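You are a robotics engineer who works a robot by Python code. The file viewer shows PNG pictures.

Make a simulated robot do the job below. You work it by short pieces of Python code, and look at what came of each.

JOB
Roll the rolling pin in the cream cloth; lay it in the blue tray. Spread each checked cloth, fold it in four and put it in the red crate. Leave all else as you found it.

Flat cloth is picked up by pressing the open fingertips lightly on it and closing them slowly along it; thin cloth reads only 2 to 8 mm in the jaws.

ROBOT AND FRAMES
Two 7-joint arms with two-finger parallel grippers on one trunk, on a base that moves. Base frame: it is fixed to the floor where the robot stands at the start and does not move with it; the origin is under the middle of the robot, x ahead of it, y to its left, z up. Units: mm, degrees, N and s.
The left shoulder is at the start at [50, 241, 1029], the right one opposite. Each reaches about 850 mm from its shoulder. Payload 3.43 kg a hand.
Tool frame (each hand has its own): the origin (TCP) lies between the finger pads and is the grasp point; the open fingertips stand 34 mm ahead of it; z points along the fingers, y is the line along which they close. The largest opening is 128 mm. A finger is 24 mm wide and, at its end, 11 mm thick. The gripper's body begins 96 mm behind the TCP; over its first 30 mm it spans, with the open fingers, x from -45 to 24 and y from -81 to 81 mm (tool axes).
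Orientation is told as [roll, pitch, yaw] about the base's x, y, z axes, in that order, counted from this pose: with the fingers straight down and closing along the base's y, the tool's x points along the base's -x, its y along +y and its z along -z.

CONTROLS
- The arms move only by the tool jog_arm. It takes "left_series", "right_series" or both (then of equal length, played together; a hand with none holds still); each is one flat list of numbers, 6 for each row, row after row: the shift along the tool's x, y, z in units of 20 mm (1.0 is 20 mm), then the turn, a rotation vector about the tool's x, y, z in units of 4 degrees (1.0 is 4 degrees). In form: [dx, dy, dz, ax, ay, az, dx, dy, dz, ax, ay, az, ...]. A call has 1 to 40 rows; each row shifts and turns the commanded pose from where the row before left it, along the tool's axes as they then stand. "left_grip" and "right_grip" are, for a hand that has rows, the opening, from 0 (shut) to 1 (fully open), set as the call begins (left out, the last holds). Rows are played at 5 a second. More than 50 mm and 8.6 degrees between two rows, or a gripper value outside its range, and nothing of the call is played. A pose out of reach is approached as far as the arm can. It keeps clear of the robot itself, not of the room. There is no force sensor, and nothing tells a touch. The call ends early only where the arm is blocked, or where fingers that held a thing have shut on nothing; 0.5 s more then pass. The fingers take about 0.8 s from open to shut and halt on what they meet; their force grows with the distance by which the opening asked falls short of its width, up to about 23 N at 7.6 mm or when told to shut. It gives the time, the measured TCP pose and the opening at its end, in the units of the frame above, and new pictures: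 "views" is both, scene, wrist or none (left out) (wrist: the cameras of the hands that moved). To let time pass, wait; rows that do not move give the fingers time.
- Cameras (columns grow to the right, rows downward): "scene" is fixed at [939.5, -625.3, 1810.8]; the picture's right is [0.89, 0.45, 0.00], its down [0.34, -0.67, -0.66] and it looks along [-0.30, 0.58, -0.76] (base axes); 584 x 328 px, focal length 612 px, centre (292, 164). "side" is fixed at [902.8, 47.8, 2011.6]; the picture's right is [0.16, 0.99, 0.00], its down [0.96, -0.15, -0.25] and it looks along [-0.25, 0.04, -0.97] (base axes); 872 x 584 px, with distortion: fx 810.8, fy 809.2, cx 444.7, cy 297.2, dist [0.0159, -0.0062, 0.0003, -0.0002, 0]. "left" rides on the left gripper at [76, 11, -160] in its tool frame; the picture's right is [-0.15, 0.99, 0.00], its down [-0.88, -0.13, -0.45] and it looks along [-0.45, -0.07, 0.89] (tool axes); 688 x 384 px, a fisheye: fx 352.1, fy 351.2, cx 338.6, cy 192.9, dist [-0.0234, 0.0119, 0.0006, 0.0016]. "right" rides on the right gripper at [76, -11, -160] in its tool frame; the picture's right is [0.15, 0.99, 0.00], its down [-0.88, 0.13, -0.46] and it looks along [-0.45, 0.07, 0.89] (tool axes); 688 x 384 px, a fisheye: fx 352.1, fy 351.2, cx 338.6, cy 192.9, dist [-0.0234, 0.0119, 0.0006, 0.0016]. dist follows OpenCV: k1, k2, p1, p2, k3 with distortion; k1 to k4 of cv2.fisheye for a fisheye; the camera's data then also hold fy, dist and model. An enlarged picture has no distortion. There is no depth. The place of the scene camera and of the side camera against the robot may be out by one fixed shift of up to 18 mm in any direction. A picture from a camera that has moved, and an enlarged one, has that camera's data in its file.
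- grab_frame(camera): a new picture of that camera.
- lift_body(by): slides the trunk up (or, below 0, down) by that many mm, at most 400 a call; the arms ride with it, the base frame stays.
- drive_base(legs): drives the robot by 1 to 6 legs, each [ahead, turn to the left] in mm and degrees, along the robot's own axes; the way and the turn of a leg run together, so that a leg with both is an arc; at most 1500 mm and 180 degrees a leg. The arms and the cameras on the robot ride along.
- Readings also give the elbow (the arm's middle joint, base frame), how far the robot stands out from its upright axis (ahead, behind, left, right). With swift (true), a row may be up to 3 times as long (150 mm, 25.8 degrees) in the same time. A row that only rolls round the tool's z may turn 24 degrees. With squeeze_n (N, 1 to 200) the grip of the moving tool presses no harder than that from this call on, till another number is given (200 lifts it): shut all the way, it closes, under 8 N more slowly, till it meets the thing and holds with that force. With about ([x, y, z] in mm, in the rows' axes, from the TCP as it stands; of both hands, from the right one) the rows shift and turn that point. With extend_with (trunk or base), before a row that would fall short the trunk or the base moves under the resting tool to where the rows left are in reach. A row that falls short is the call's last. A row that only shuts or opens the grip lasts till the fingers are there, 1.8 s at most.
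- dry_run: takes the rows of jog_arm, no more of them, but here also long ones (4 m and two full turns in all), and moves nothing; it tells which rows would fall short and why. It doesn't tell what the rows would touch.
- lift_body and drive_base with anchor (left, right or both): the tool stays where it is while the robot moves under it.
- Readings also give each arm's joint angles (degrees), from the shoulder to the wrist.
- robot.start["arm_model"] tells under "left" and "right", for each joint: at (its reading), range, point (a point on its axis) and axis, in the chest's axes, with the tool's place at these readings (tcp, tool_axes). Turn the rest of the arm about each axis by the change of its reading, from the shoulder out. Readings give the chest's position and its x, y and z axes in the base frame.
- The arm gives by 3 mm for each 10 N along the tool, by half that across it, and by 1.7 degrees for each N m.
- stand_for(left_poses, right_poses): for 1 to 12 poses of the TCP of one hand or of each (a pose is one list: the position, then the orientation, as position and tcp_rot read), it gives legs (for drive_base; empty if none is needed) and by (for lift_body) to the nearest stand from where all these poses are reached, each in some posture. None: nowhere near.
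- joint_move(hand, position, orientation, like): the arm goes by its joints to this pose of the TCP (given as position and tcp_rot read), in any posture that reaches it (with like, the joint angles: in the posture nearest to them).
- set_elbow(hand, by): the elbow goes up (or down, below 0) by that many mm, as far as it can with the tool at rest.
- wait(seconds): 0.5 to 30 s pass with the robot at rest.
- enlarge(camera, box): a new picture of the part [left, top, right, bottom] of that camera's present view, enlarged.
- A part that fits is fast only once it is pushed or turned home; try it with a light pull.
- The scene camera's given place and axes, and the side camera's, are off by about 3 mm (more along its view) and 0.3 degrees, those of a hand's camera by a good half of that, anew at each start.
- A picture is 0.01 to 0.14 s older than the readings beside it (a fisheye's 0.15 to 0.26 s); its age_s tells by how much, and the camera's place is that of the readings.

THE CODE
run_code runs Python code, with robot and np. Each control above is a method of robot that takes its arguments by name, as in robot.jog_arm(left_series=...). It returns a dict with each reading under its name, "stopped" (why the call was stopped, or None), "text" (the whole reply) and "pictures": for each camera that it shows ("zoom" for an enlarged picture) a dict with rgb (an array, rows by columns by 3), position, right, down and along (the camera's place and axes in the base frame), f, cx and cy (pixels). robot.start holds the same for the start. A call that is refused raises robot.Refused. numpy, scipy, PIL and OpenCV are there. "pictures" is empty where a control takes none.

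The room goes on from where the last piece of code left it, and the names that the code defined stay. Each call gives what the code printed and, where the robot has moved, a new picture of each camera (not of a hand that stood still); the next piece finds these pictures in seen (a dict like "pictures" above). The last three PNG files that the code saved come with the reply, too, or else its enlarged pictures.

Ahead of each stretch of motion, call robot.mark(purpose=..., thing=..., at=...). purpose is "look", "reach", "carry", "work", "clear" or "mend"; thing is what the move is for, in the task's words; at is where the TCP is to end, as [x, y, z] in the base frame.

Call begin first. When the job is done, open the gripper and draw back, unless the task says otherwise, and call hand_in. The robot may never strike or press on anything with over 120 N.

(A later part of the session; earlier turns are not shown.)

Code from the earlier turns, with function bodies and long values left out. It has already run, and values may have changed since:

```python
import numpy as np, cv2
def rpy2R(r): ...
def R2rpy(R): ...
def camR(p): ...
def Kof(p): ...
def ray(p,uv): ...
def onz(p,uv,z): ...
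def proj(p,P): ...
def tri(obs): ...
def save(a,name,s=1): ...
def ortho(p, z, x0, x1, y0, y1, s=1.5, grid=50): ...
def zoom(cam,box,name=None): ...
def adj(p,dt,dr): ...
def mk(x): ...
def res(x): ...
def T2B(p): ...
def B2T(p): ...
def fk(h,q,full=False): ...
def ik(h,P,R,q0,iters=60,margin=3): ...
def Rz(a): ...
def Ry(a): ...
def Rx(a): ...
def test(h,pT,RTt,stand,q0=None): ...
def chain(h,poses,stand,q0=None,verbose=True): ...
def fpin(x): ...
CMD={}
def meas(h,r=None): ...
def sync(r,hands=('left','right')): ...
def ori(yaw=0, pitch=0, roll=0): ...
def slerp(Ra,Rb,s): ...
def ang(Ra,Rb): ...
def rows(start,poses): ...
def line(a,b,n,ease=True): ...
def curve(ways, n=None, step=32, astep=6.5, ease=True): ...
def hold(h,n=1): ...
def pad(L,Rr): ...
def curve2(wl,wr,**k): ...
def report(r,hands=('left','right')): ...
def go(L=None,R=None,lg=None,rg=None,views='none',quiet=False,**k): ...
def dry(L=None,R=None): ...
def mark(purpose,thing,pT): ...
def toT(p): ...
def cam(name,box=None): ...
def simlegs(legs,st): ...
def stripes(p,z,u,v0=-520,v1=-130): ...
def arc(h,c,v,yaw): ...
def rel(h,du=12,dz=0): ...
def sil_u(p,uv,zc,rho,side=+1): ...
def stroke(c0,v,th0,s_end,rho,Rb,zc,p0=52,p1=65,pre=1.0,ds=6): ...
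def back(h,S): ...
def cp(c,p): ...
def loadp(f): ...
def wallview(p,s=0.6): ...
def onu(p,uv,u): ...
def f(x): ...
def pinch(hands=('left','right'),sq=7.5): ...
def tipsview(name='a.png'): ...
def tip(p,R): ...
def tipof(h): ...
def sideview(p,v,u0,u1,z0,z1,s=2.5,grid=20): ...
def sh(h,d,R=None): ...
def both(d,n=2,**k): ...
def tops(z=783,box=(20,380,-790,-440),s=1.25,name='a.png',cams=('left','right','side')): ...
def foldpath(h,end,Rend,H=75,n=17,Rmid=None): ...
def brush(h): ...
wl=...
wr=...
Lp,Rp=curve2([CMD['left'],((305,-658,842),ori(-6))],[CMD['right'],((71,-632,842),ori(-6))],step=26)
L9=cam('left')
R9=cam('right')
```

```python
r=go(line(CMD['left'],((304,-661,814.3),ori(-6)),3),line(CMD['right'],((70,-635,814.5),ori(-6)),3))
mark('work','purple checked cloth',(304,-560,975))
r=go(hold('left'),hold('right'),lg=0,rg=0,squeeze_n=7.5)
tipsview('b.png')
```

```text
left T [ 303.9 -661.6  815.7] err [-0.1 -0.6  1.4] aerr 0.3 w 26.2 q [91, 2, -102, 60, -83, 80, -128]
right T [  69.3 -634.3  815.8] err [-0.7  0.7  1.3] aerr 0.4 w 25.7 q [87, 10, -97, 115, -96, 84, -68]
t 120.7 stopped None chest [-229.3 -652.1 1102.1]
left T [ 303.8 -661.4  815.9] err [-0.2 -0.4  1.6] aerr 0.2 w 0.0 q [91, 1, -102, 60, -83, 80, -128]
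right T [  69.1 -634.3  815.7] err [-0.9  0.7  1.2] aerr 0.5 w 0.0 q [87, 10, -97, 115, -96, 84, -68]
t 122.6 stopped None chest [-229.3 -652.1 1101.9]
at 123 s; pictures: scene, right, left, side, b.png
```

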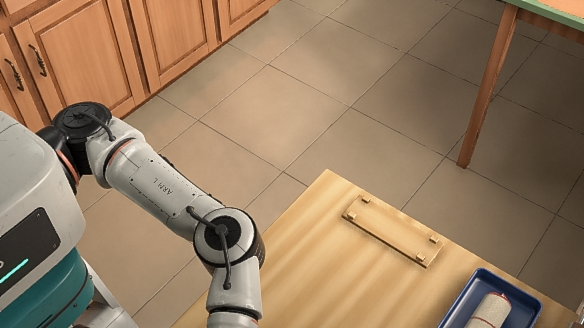

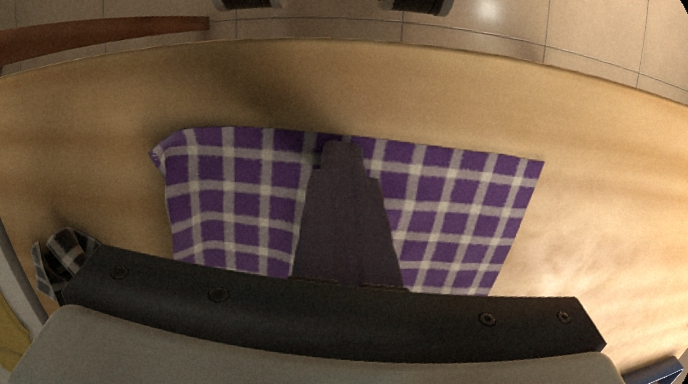

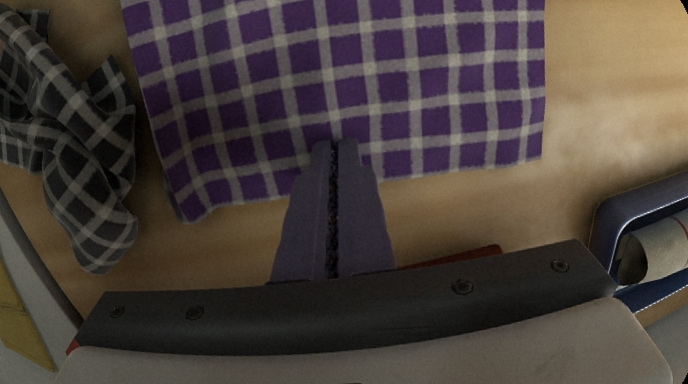

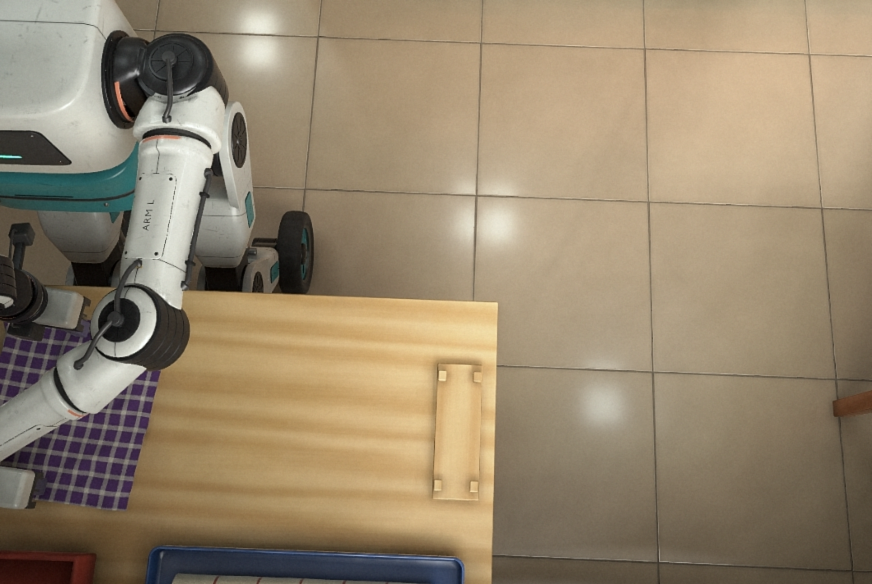

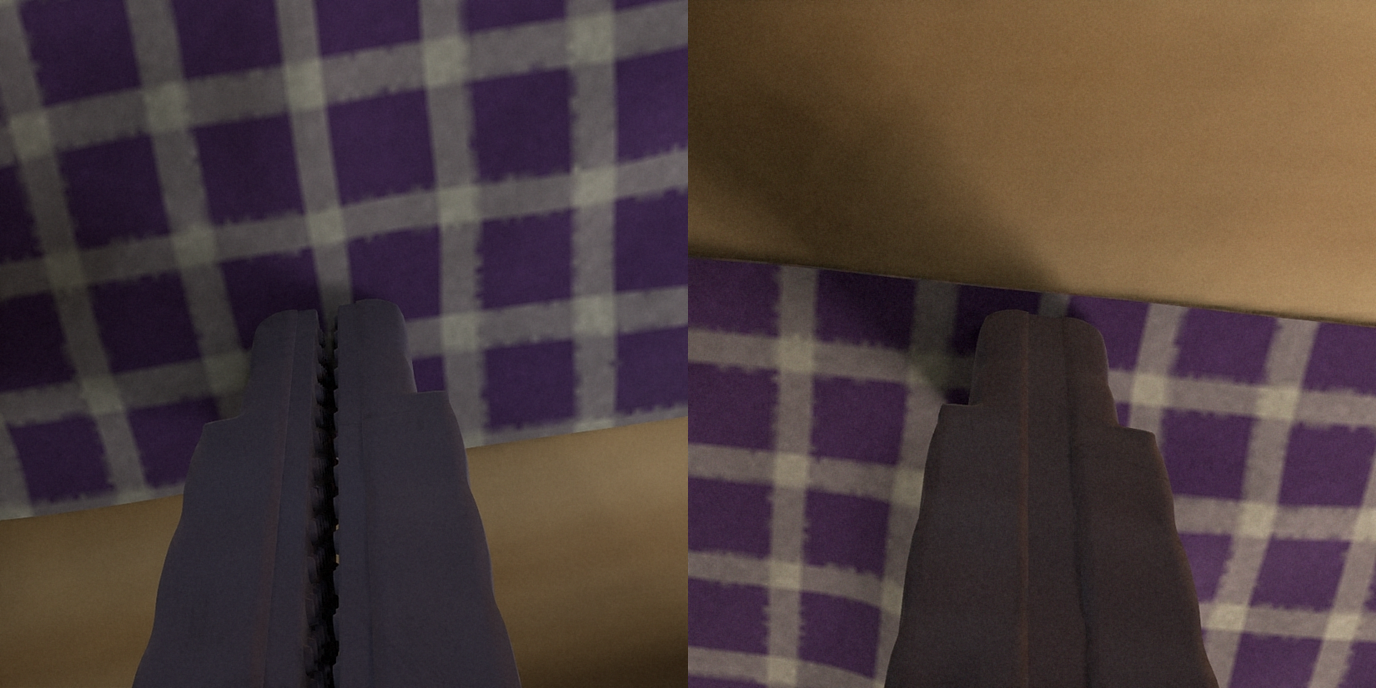

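```python
mark('mend','purple checked cloth',(304,-661,815))
pl=((304,-662,814.2),ori(-6)); pr=((70,-635,814.3),ori(-6))
up=lambda P,d:(np.array(P[0],float)+[0,0,d],P[1])
r=go([up(pl,6),up(pl,8)],[up(pr,6),up(pr,8)],quiet=True)
r=go([up(pl,8),up(pl,8),up(pl,5),up(pl,2),pl],[up(pr,8),up(pr,8),up(pr,5),up(pr,2),pr],lg=58,rg=58,squeeze_n=200)
r=go(hold('left'),hold('right'),lg=0,rg=0,squeeze_n=7.5)
tipsview('b.png')
```

```text
left T [ 304.1 -662.   815.7] err [ 0.1 -0.   1.5] aerr 0.2 w 57.5 q [91, 1, -102, 60, -83, 80, -128]
right T [  69.1 -634.3  815.8] err [-0.9  0.7  1.5] aerr 0.4 w 57.5 q [87, 10, -97, 115, -96, 84, -68]
t 125.5 stopped None chest [-229.3 -652.1 1102. ]
left T [ 303.9 -662.2  815.8] err [-0.1 -0.2  1.6] aerr 0.2 w 3.0 q [91, 1, -102, 60, -83, 80, -128]
right T [  69.  -634.1  816.2] err [-1.   0.9  1.9] aerr 0.5 w 3.2 q [87, 10, -97, 115, -96, 84, -68]
t 130.2 stopped None chest [-229.5 -652.1 1101.9]
at 130 s; pictures: scene, right, side, b.png
```

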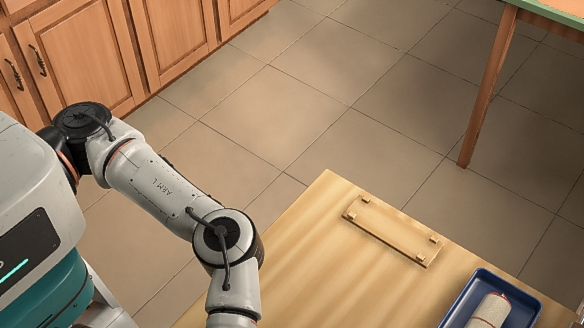

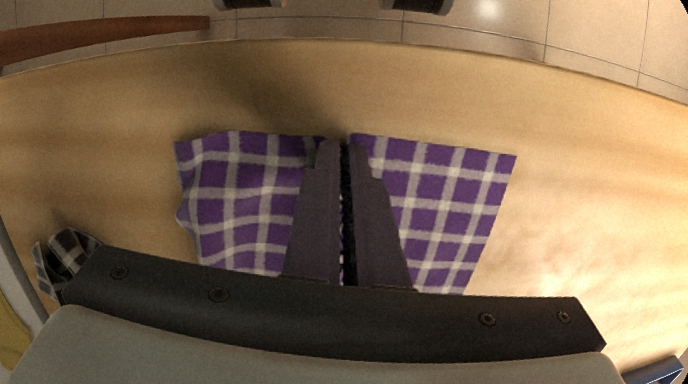

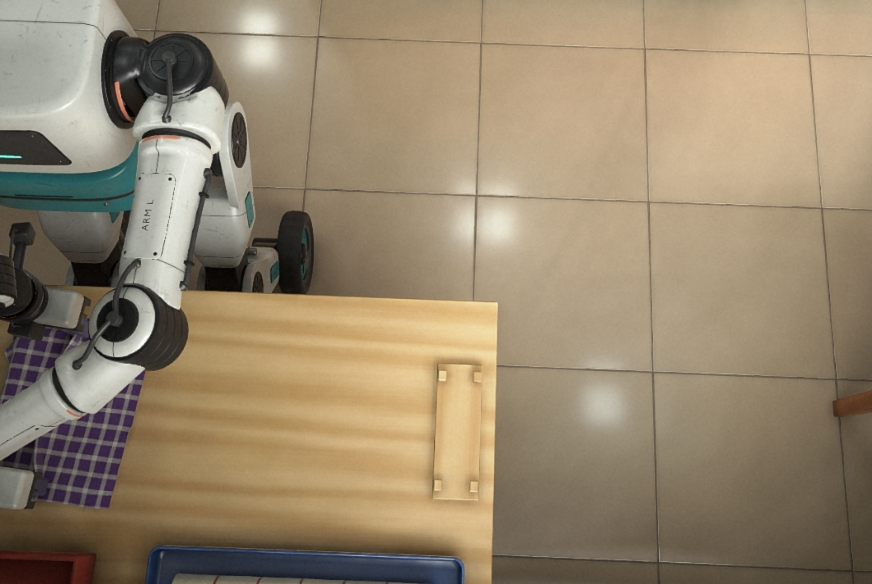

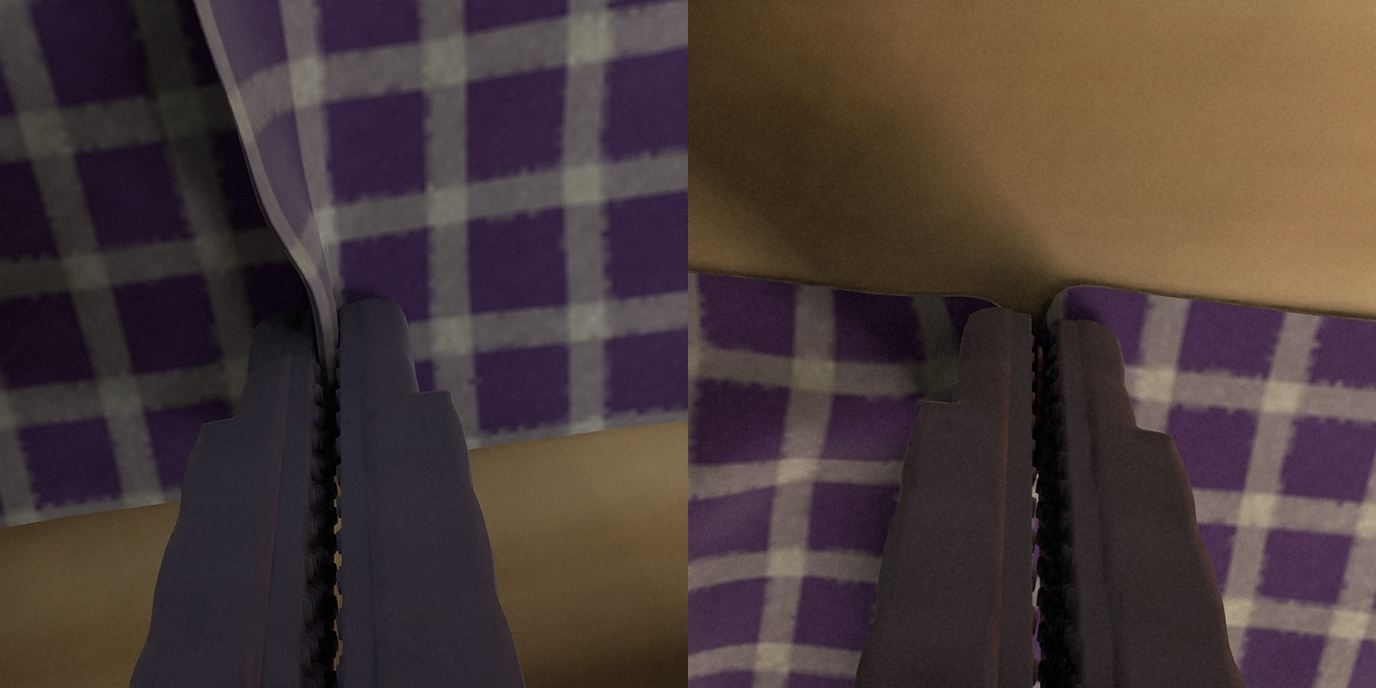

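```python
mark('work','purple checked cloth',(304,-540,965))
wl=[CMD['left'],tip((305,-645,860),ori(-4,0,2)),tip((306,-590,920),ori(-1,0,6)),tip((306,-535,930),ori(0,0,10))]
wr=[CMD['right'],tip((70,-627,860),ori(-4,0,2)),tip((70,-584,920),ori(-1,0,6)),tip((70,-535,930),ori(0,0,10))]
Lp,Rp=curve2(wl,wr,step=20); d=dry(Lp,Rp); r=go(Lp,Rp)
save(cam('side',[20,280,240,520]),'a.png'); save(cam('right',[220,20,460,290]),'b.png'); save(cam('left',[220,0,460,200]),'c.png')
```

```text
every row is in reach
left T [ 306.  -540.1  964. ] err [-0.   0.8  0.5] aerr 0.4 w 3.0 q [106, 14, -99, 69, -79, 99, -127]
right T [  70.4 -540.9  964.8] err [0.4 0.  1.3] aerr 0.5 w 3.5 q [98, 0, -79, 104, -82, 88, -75]
t 133.0 stopped None chest [-229.  -652.2 1101.9]
at 134 s; pictures: scene, right, left, side, a.png, b.png, c.png
```

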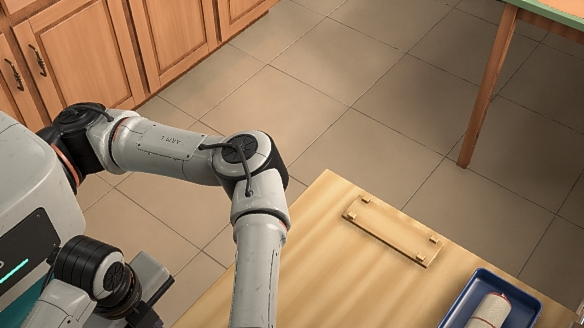

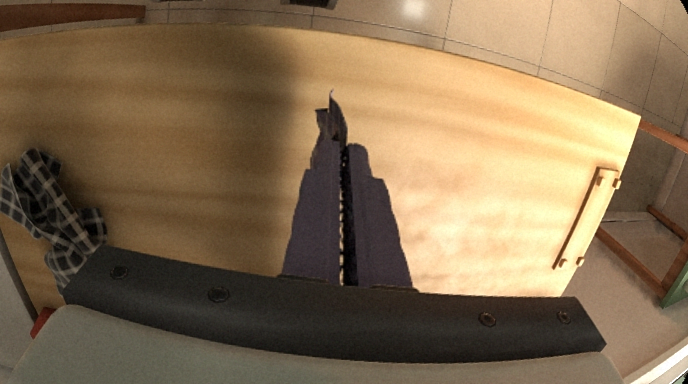

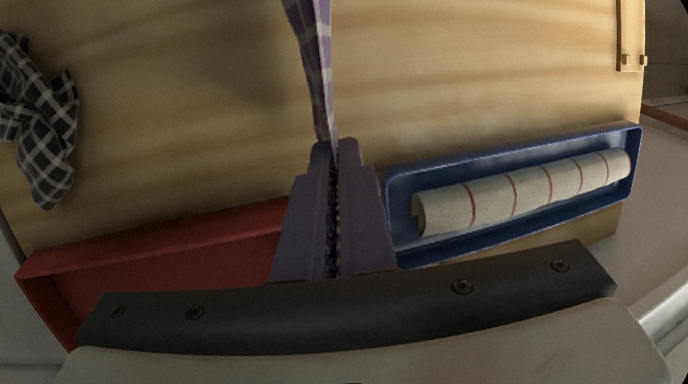

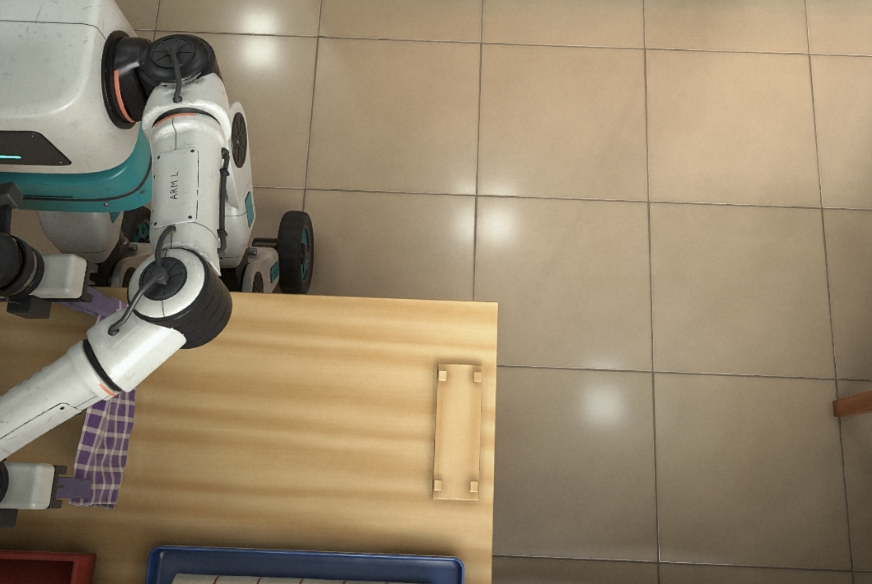

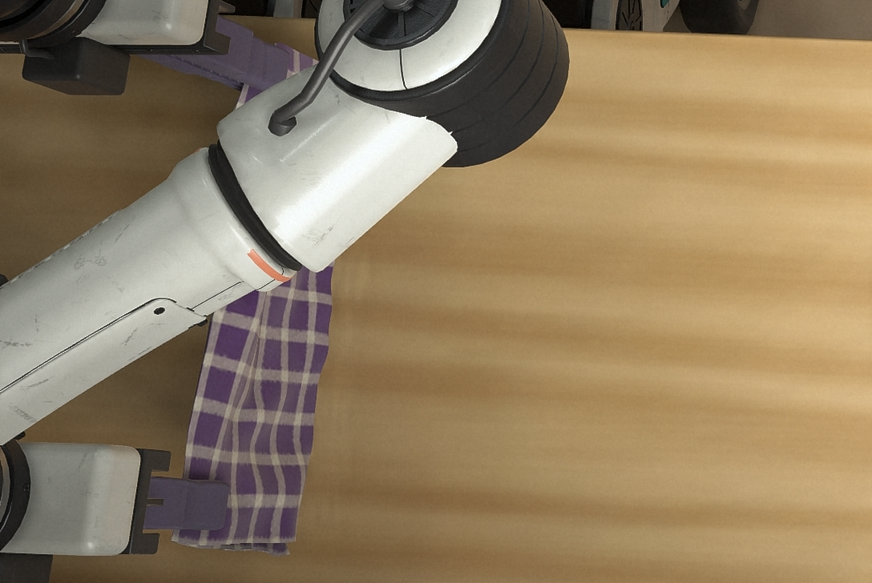

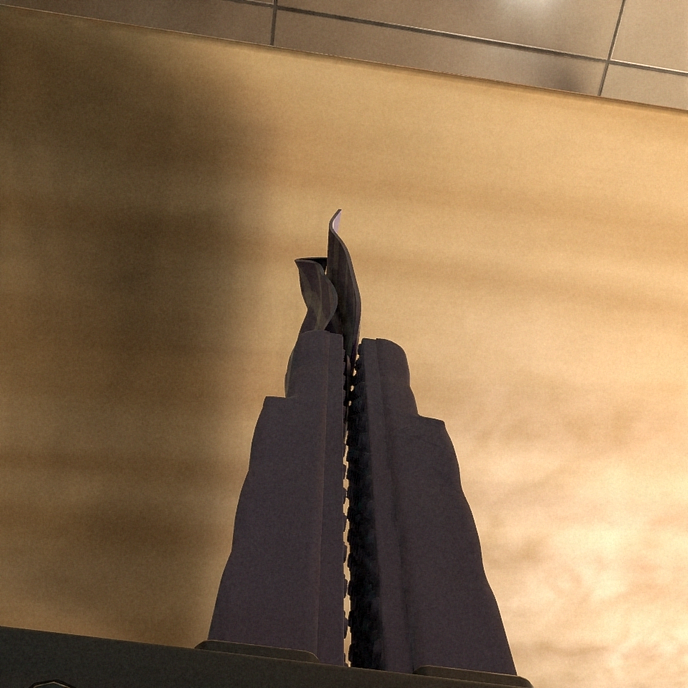

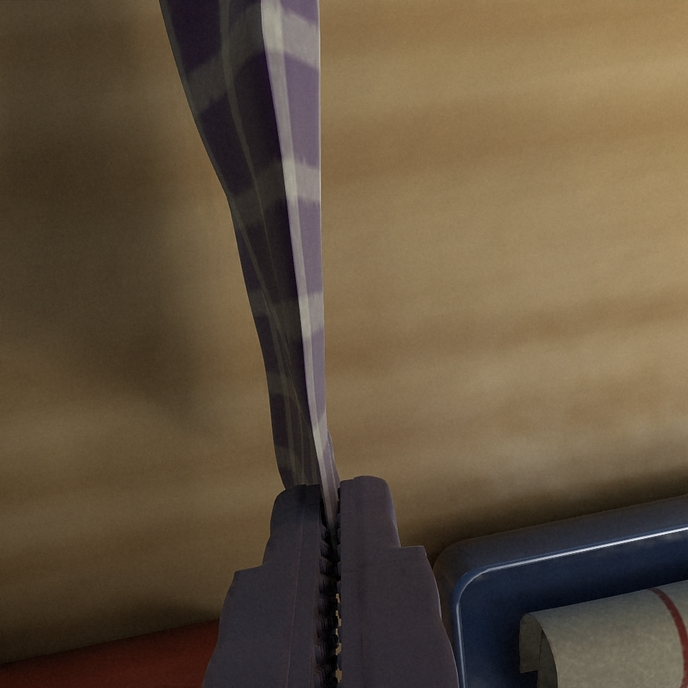

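```python
mark('work','purple checked cloth',(306,-675,822))
prof=[(-525,915,12),(-545,888,15),(-590,846,18),(-635,808,19),(-664,790,19)]
wl=[CMD['left']]+[tip((306,v,z),ori(0,0,k)) for v,z,k in prof[1:]]
wr=[CMD['right']]+[tip((70,v,z),ori(0,0,k)) for v,z,k in prof[1:]]
Lp,Rp=curve2(wl,wr,step=15); d=dry(Lp,Rp)
if 'every row is in reach' in d['text']:
    r=go(Lp,Rp); tipsview('b.png')
```

```text
left hand would fall short: row 14 (row 14: the arm would meet the robot's body; short by 9.0 mm and 0.0 degrees; no clear posture reaches the last pose from here; it does with the tool turned by [-15.0, 3.0, 0.0] degrees about the base axes; with extend_with the robot looks for a place from which the rows are in reach)
at 134 s; pictures: scene, side
```

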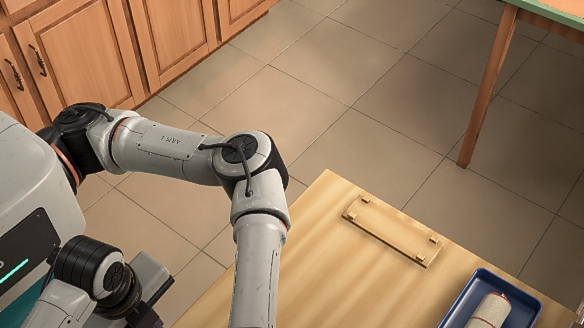

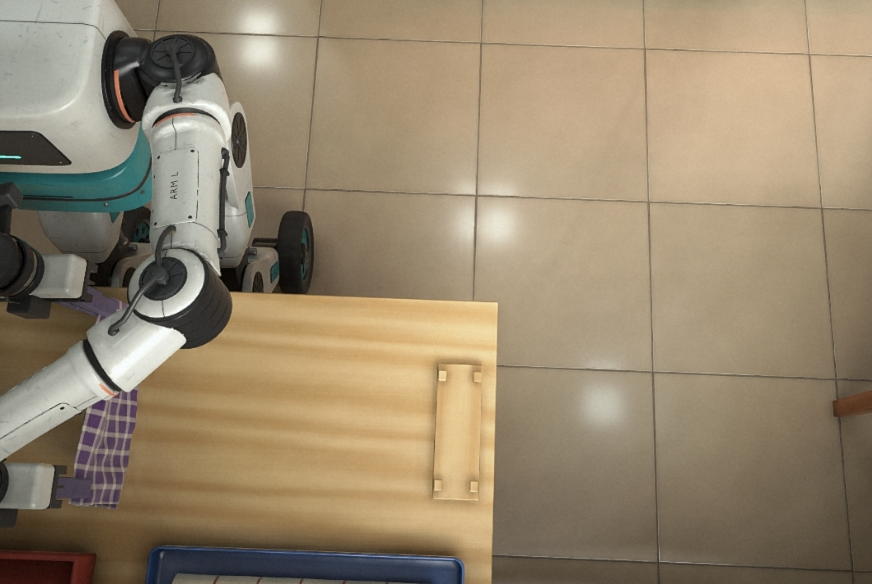

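```python
mark('work','purple checked cloth',(306,-645,822))
prof=[(-512,912,11),(-527,886,13),(-568,846,15),(-610,808,15),(-638,789,15)]
wl=[CMD['left']]+[tip((306,v,z),ori(0,0,k)) for v,z,k in prof]
wr=[CMD['right']]+[tip((70,v,z),ori(0,0,k+3)) for v,z,k in prof]
Lp,Rp=curve2(wl,wr,step=15); d=dry(Lp,Rp)
if 'every row is in reach' in d['text']:
    r=go(Lp,Rp); tipsview('b.png')
```

```text
every row is in reach
left T [ 305.6 -646.4  823.1] err [-0.4  0.4  1.3] aerr 0.4 w 3.0 q [92, -9, -107, 49, -85, 91, -123]
right T [  69.1 -647.9  822.2] err [-0.9  0.6  0.9] aerr 0.2 w 3.5 q [82, 28, -94, 127, -103, 71, -79]
t 137.6 stopped None chest [-229.2 -651.9 1100.4]
at 138 s; pictures: scene, right, left, side, b.png
```

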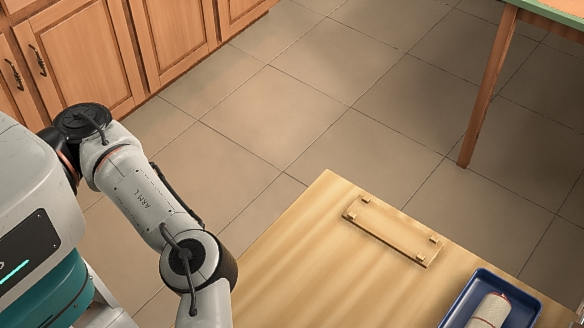

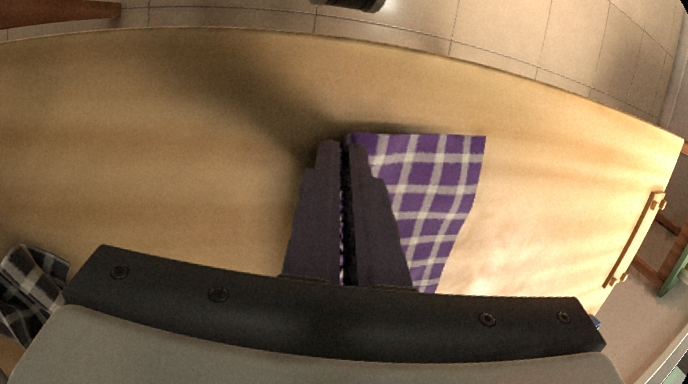

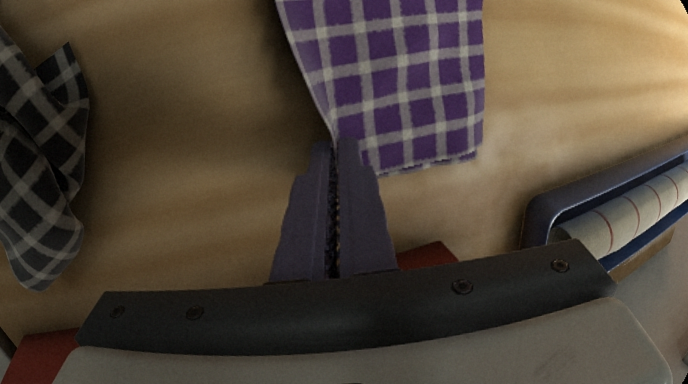

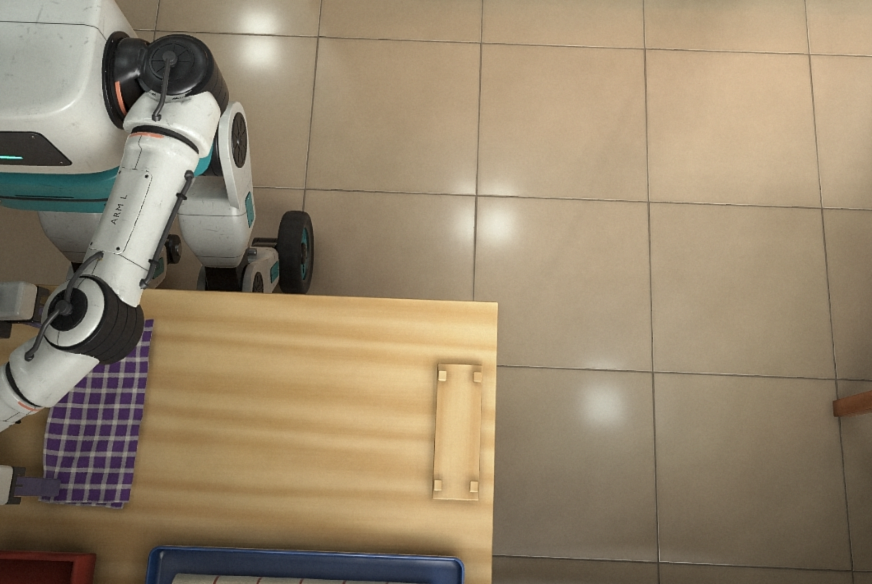

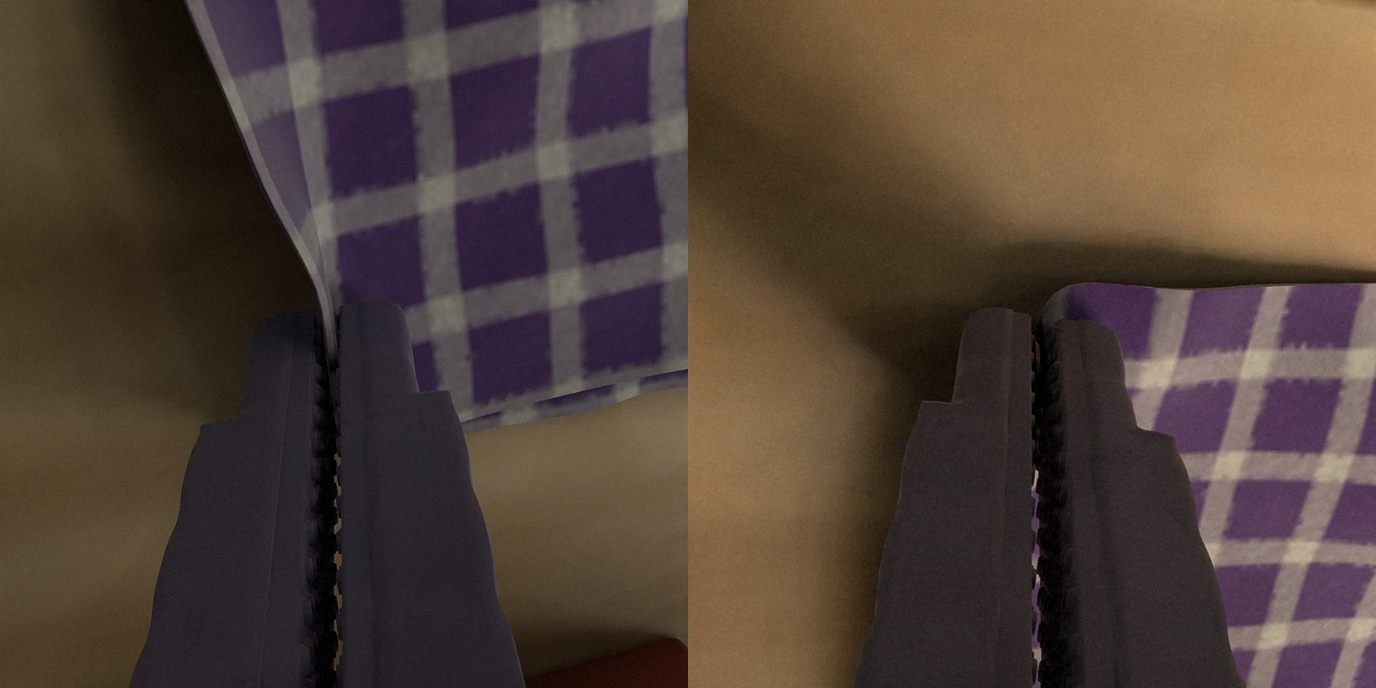

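```python
mark('clear','purple checked cloth',(300,-640,875))
r=both((0,-7,0),2,lg=24,rg=24,squeeze_n=200)
wl=[CMD['left'],tip((306,-652,812),ori(0,0,10)),tip((296,-630,850),ori(10,0,0))]
wr=[CMD['right'],tip((70,-652,812),ori(0,0,14)),tip((80,-640,850),ori(-10,0,12))]
Lp,Rp=curve2(wl,wr,step=18); d=dry(Lp,Rp); r=go(Lp,Rp)
L9,R9,S9=tops(z=785,box=(20,380,-720,-460),s=1.7)
save(cam('right',[270,40,480,290]),'b.png'); save(cam('side',[20,300,200,520]),'c.png')
```

```text
left T [ 306.1 -653.8  822.8] err [0.1 0.  1. ] aerr 0.4 w 24.0 q [92, -10, -107, 47, -85, 91, -124]
right T [  69.4 -654.9  822.1] err [-0.6  0.6  0.8] aerr 0.3 w 24.3 q [82, 29, -94, 128, -103, 71, -80]
t 138.6 stopped None chest [-229.2 -652.1 1100.4]
every row is in reach
left T [ 296.3 -629.6  885.2] err [0.3 0.4 1.2] aerr 0.4 w 24.0 q [98, 9, -98, 69, -80, 86, -110]
right T [  79.7 -646.8  884.3] err [-0.3  0.2  1. ] aerr 0.3 w 24.3 q [90, 23, -87, 123, -90, 80, -69]
t 140.1 stopped None chest [-229.2 -652.  1100.4]
at 140 s; pictures: scene, right, left, side, a.png, b.png, c.png
```

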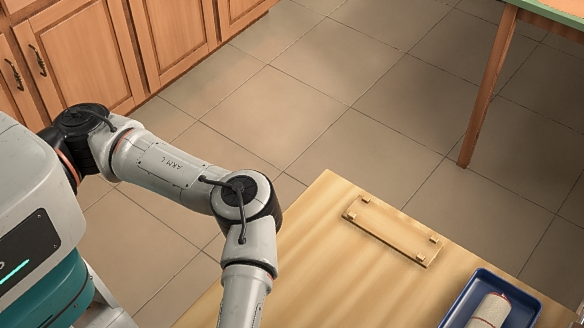

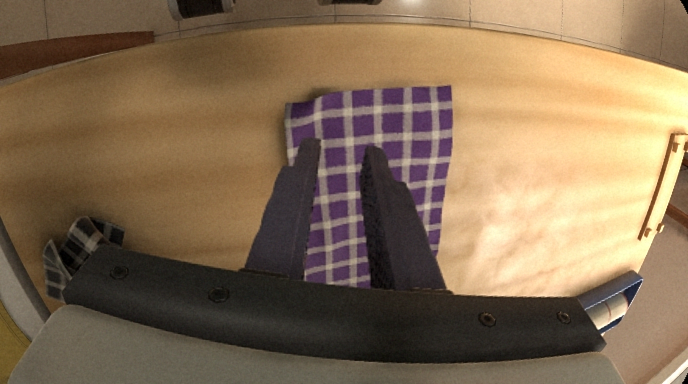

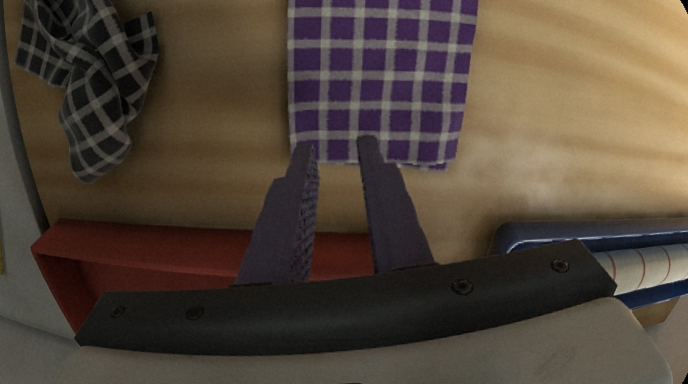

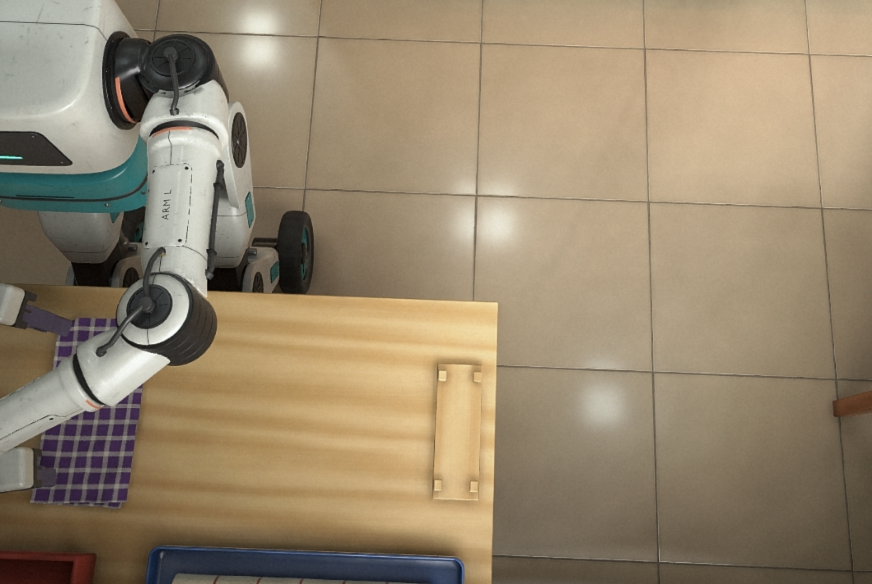

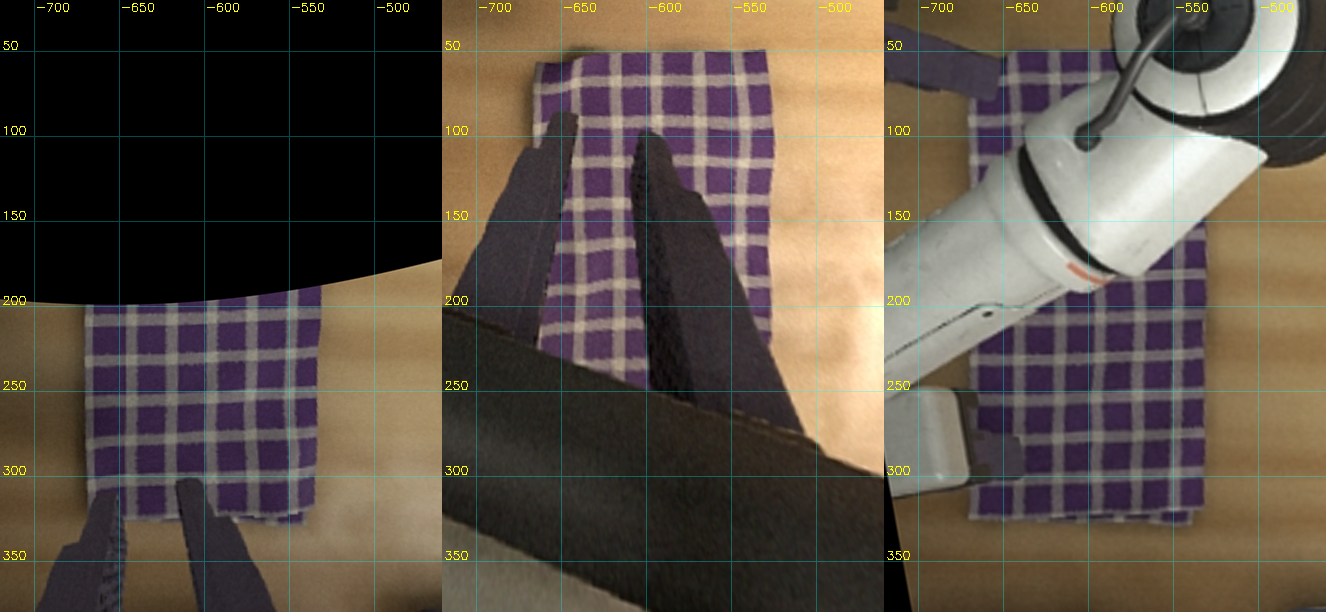

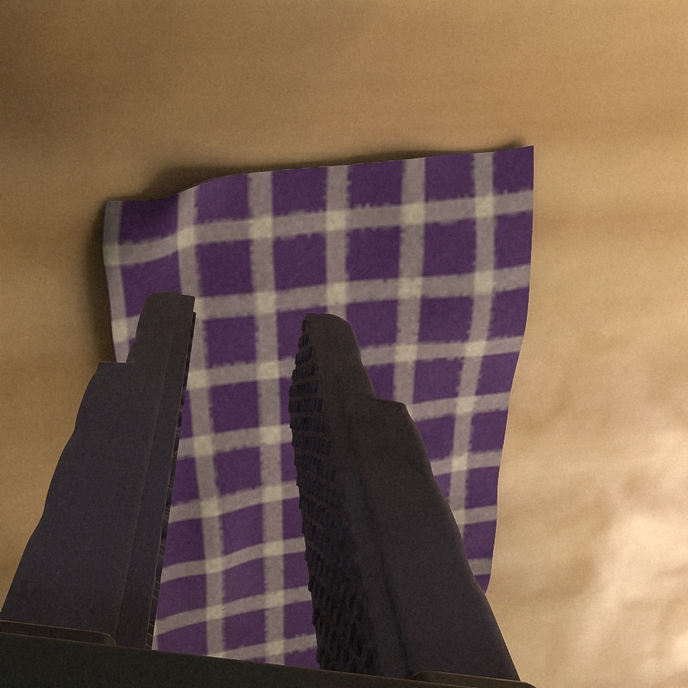

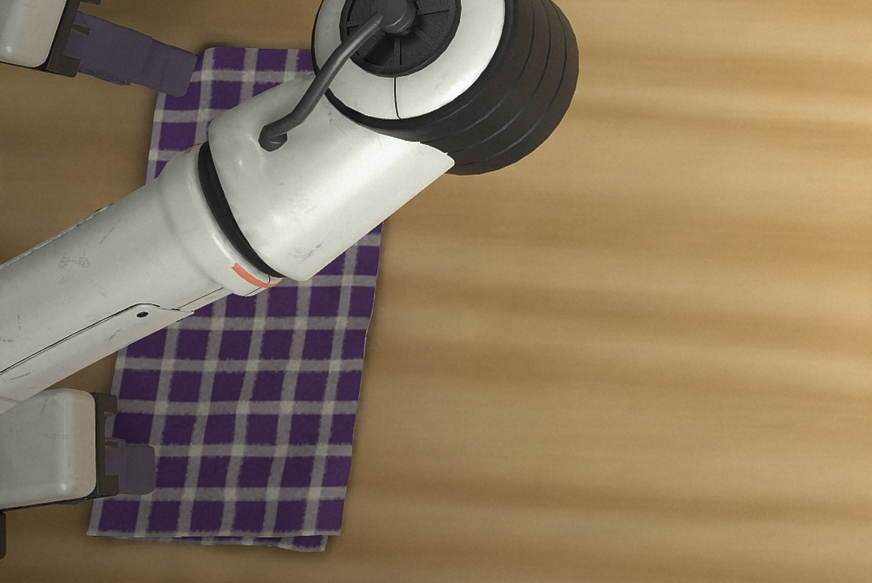

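```python
TL=18
def cpose(h,c,pitch=0,yawz=0,tl=None):
    # c: the place of the fingertips' lower (outer) corner
    tl=TL if tl is None else tl
    R=Rz(yawz)@Ry(-pitch)@(ori(90,0,-tl) if h=='left' else ori(-90,0,tl))
    return (np.array(c,float)-R@np.array([-12,0,34.]),R)
mark('reach','purple checked cloth',cpose('left',(187.5,-547,783))[0])
PL=cpose('left',(187.5,-547,812)); PR=cpose('right',(187.5,-660,812))
wl=[CMD['left'],(np.array([235,-540,870.]),ori(55,0,-12)),PL]
wr=[CMD['right'],(np.array([140,-680,870.]),ori(-55,0,16)),PR]
Lp,Rp=curve2(wl,wr,astep=7); print(len(Lp)); d=dry(Lp+[cpose('left',(187.5,-547,781))],Rp+[cpose('right',(187.5,-660,781))])
if 'every row is in reach' in d['text']:
    r=go(Lp,Rp,lg=60,rg=60)
    L9,R9,S9=tops(z=785,box=(20,380,-720,-460),s=1.7)
```

```text
12
every row is in reach
left T [ 187. -548.  849.] err [-0.5 -0.1  1. ] aerr 0.4 w 59.9 q [96, 44, -102, 112, -81, 64, -25]
right T [ 186.7 -658.7  848.6] err [-0.8  0.4  0.6] aerr 0.6 w 60.5 q [84, 28, -88, 106, -92, 73, -12]
t 142.9 stopped None chest [-229.2 -652.1 1100.9]
at 143 s; pictures: scene, right, left, side, a.png
```

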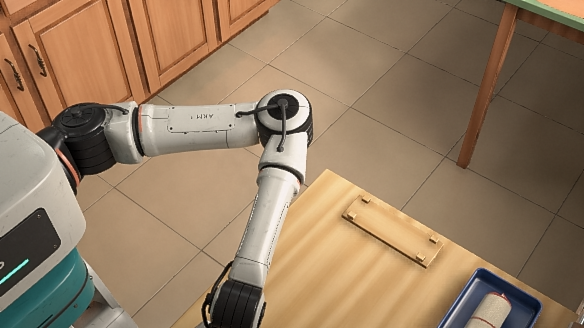

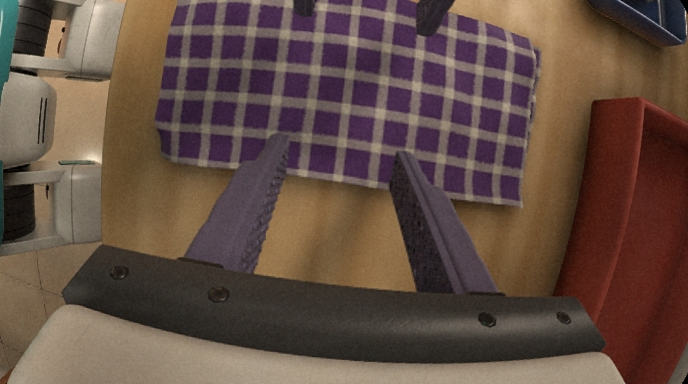

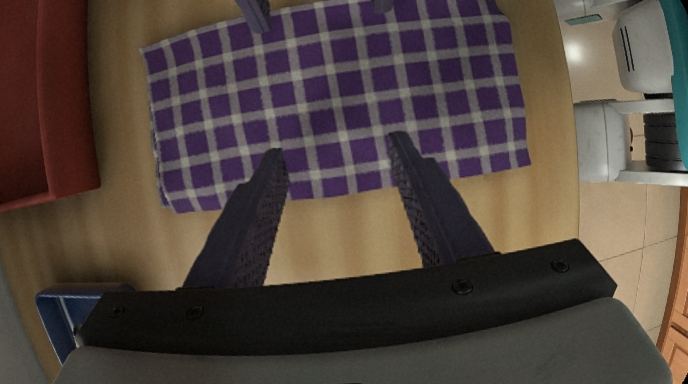

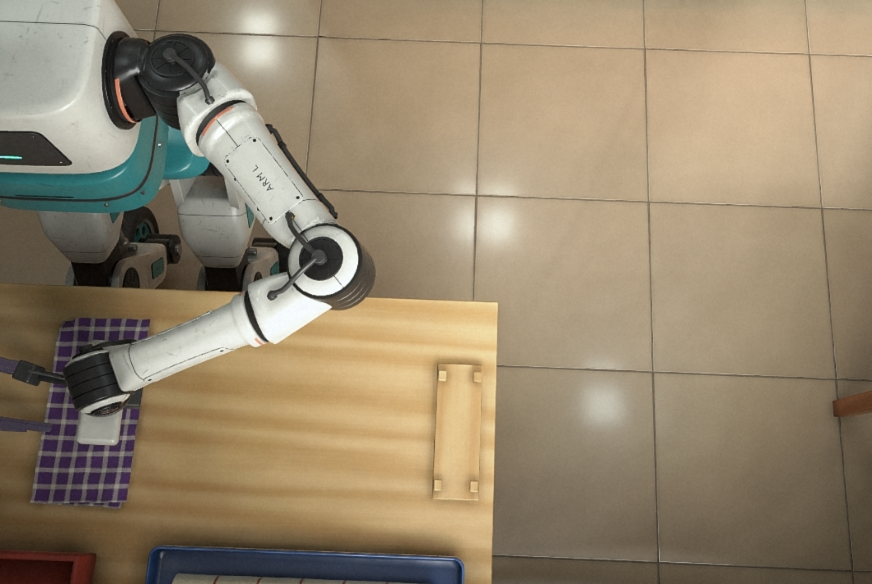

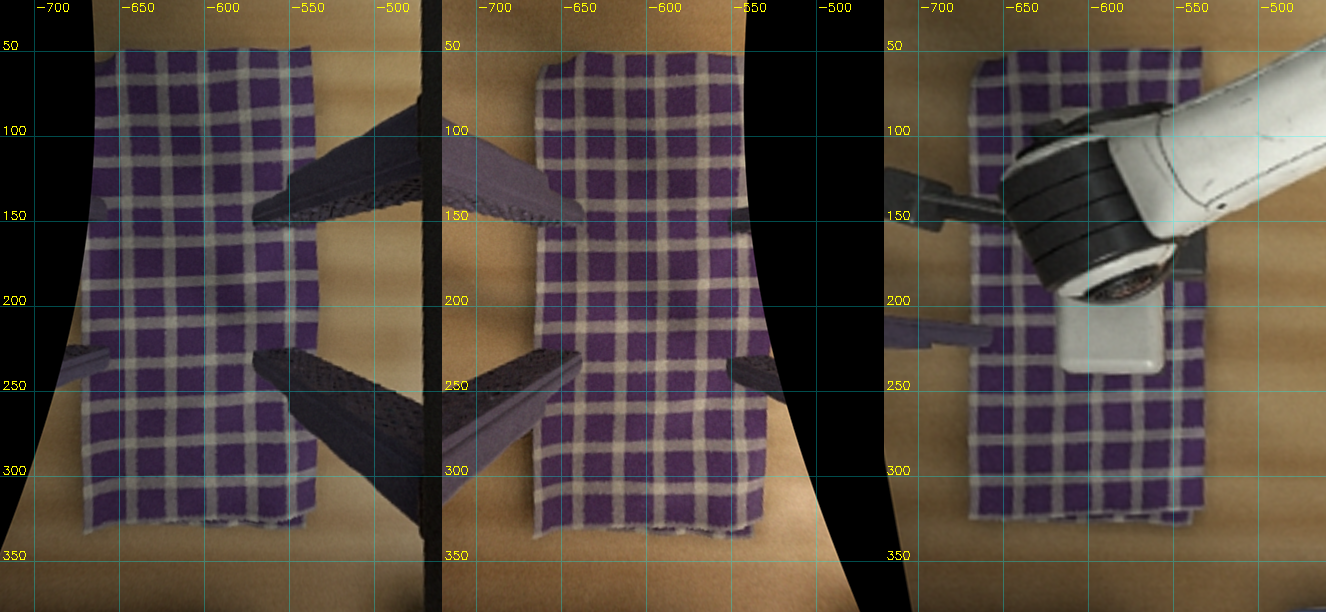

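```python
r=go(line(CMD['left'],cpose('left',(187.5,-548,780.6)),4),line(CMD['right'],cpose('right',(190.5,-660,780.8)),4))
```

```text
left T [ 187.4 -548.7  818.6] err [-0.1  0.2  2. ] aerr 0.3 w 59.9 q [92, 43, -104, 111, -85, 61, -25]
right T [ 188.9 -659.5  818.1] err [-1.6 -0.4  1.3] aerr 0.4 w 60.5 q [81, 28, -90, 105, -95, 70, -13]
t 144.1 stopped None chest [-229.5 -652.1 1101. ]
at 144 s; pictures: scene, right, left, side
```

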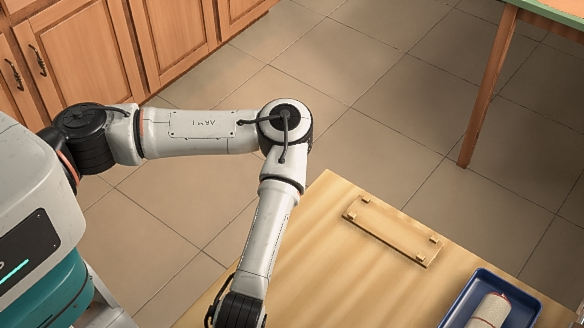

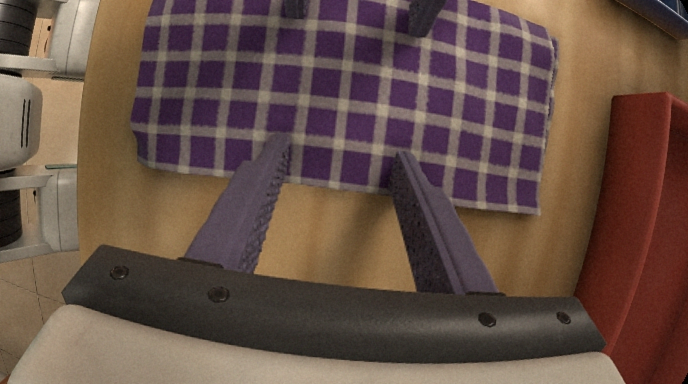

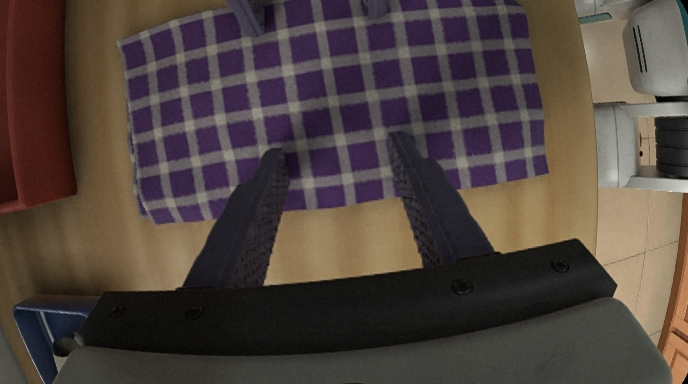

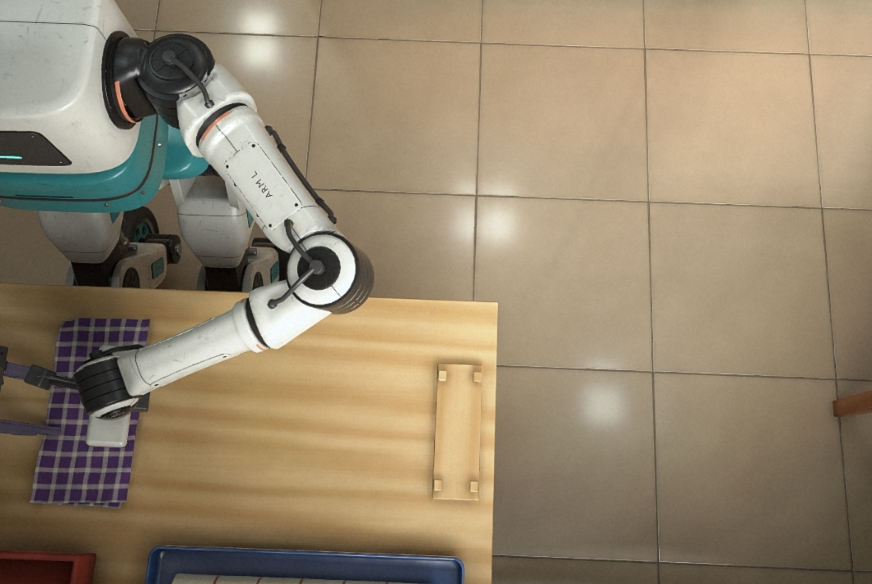

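```python
mark('work','purple checked cloth',cpose('left',(330,-600,950))[0])
r=go([cpose('left',(187.5,-548,780.3))],[cpose('right',(190.5,-660,780.1))],quiet=True)
r=go(hold('left'),hold('right'),lg=0,rg=0,squeeze_n=7.5)
tipsview('b.png')
```

```text
left T [ 186.8 -549.5  818.6] err [-0.7 -0.5  2.3] aerr 0.4 w 14.0 q [92, 43, -104, 111, -85, 61, -24]
right T [ 189.4 -659.5  817.8] err [-1.1 -0.4  1.7] aerr 0.5 w 5.1 q [81, 28, -90, 104, -94, 71, -14]
t 148.5 stopped None chest [-229.5 -652.1 1100.9]
at 149 s; pictures: scene, right, left, side, b.png
```

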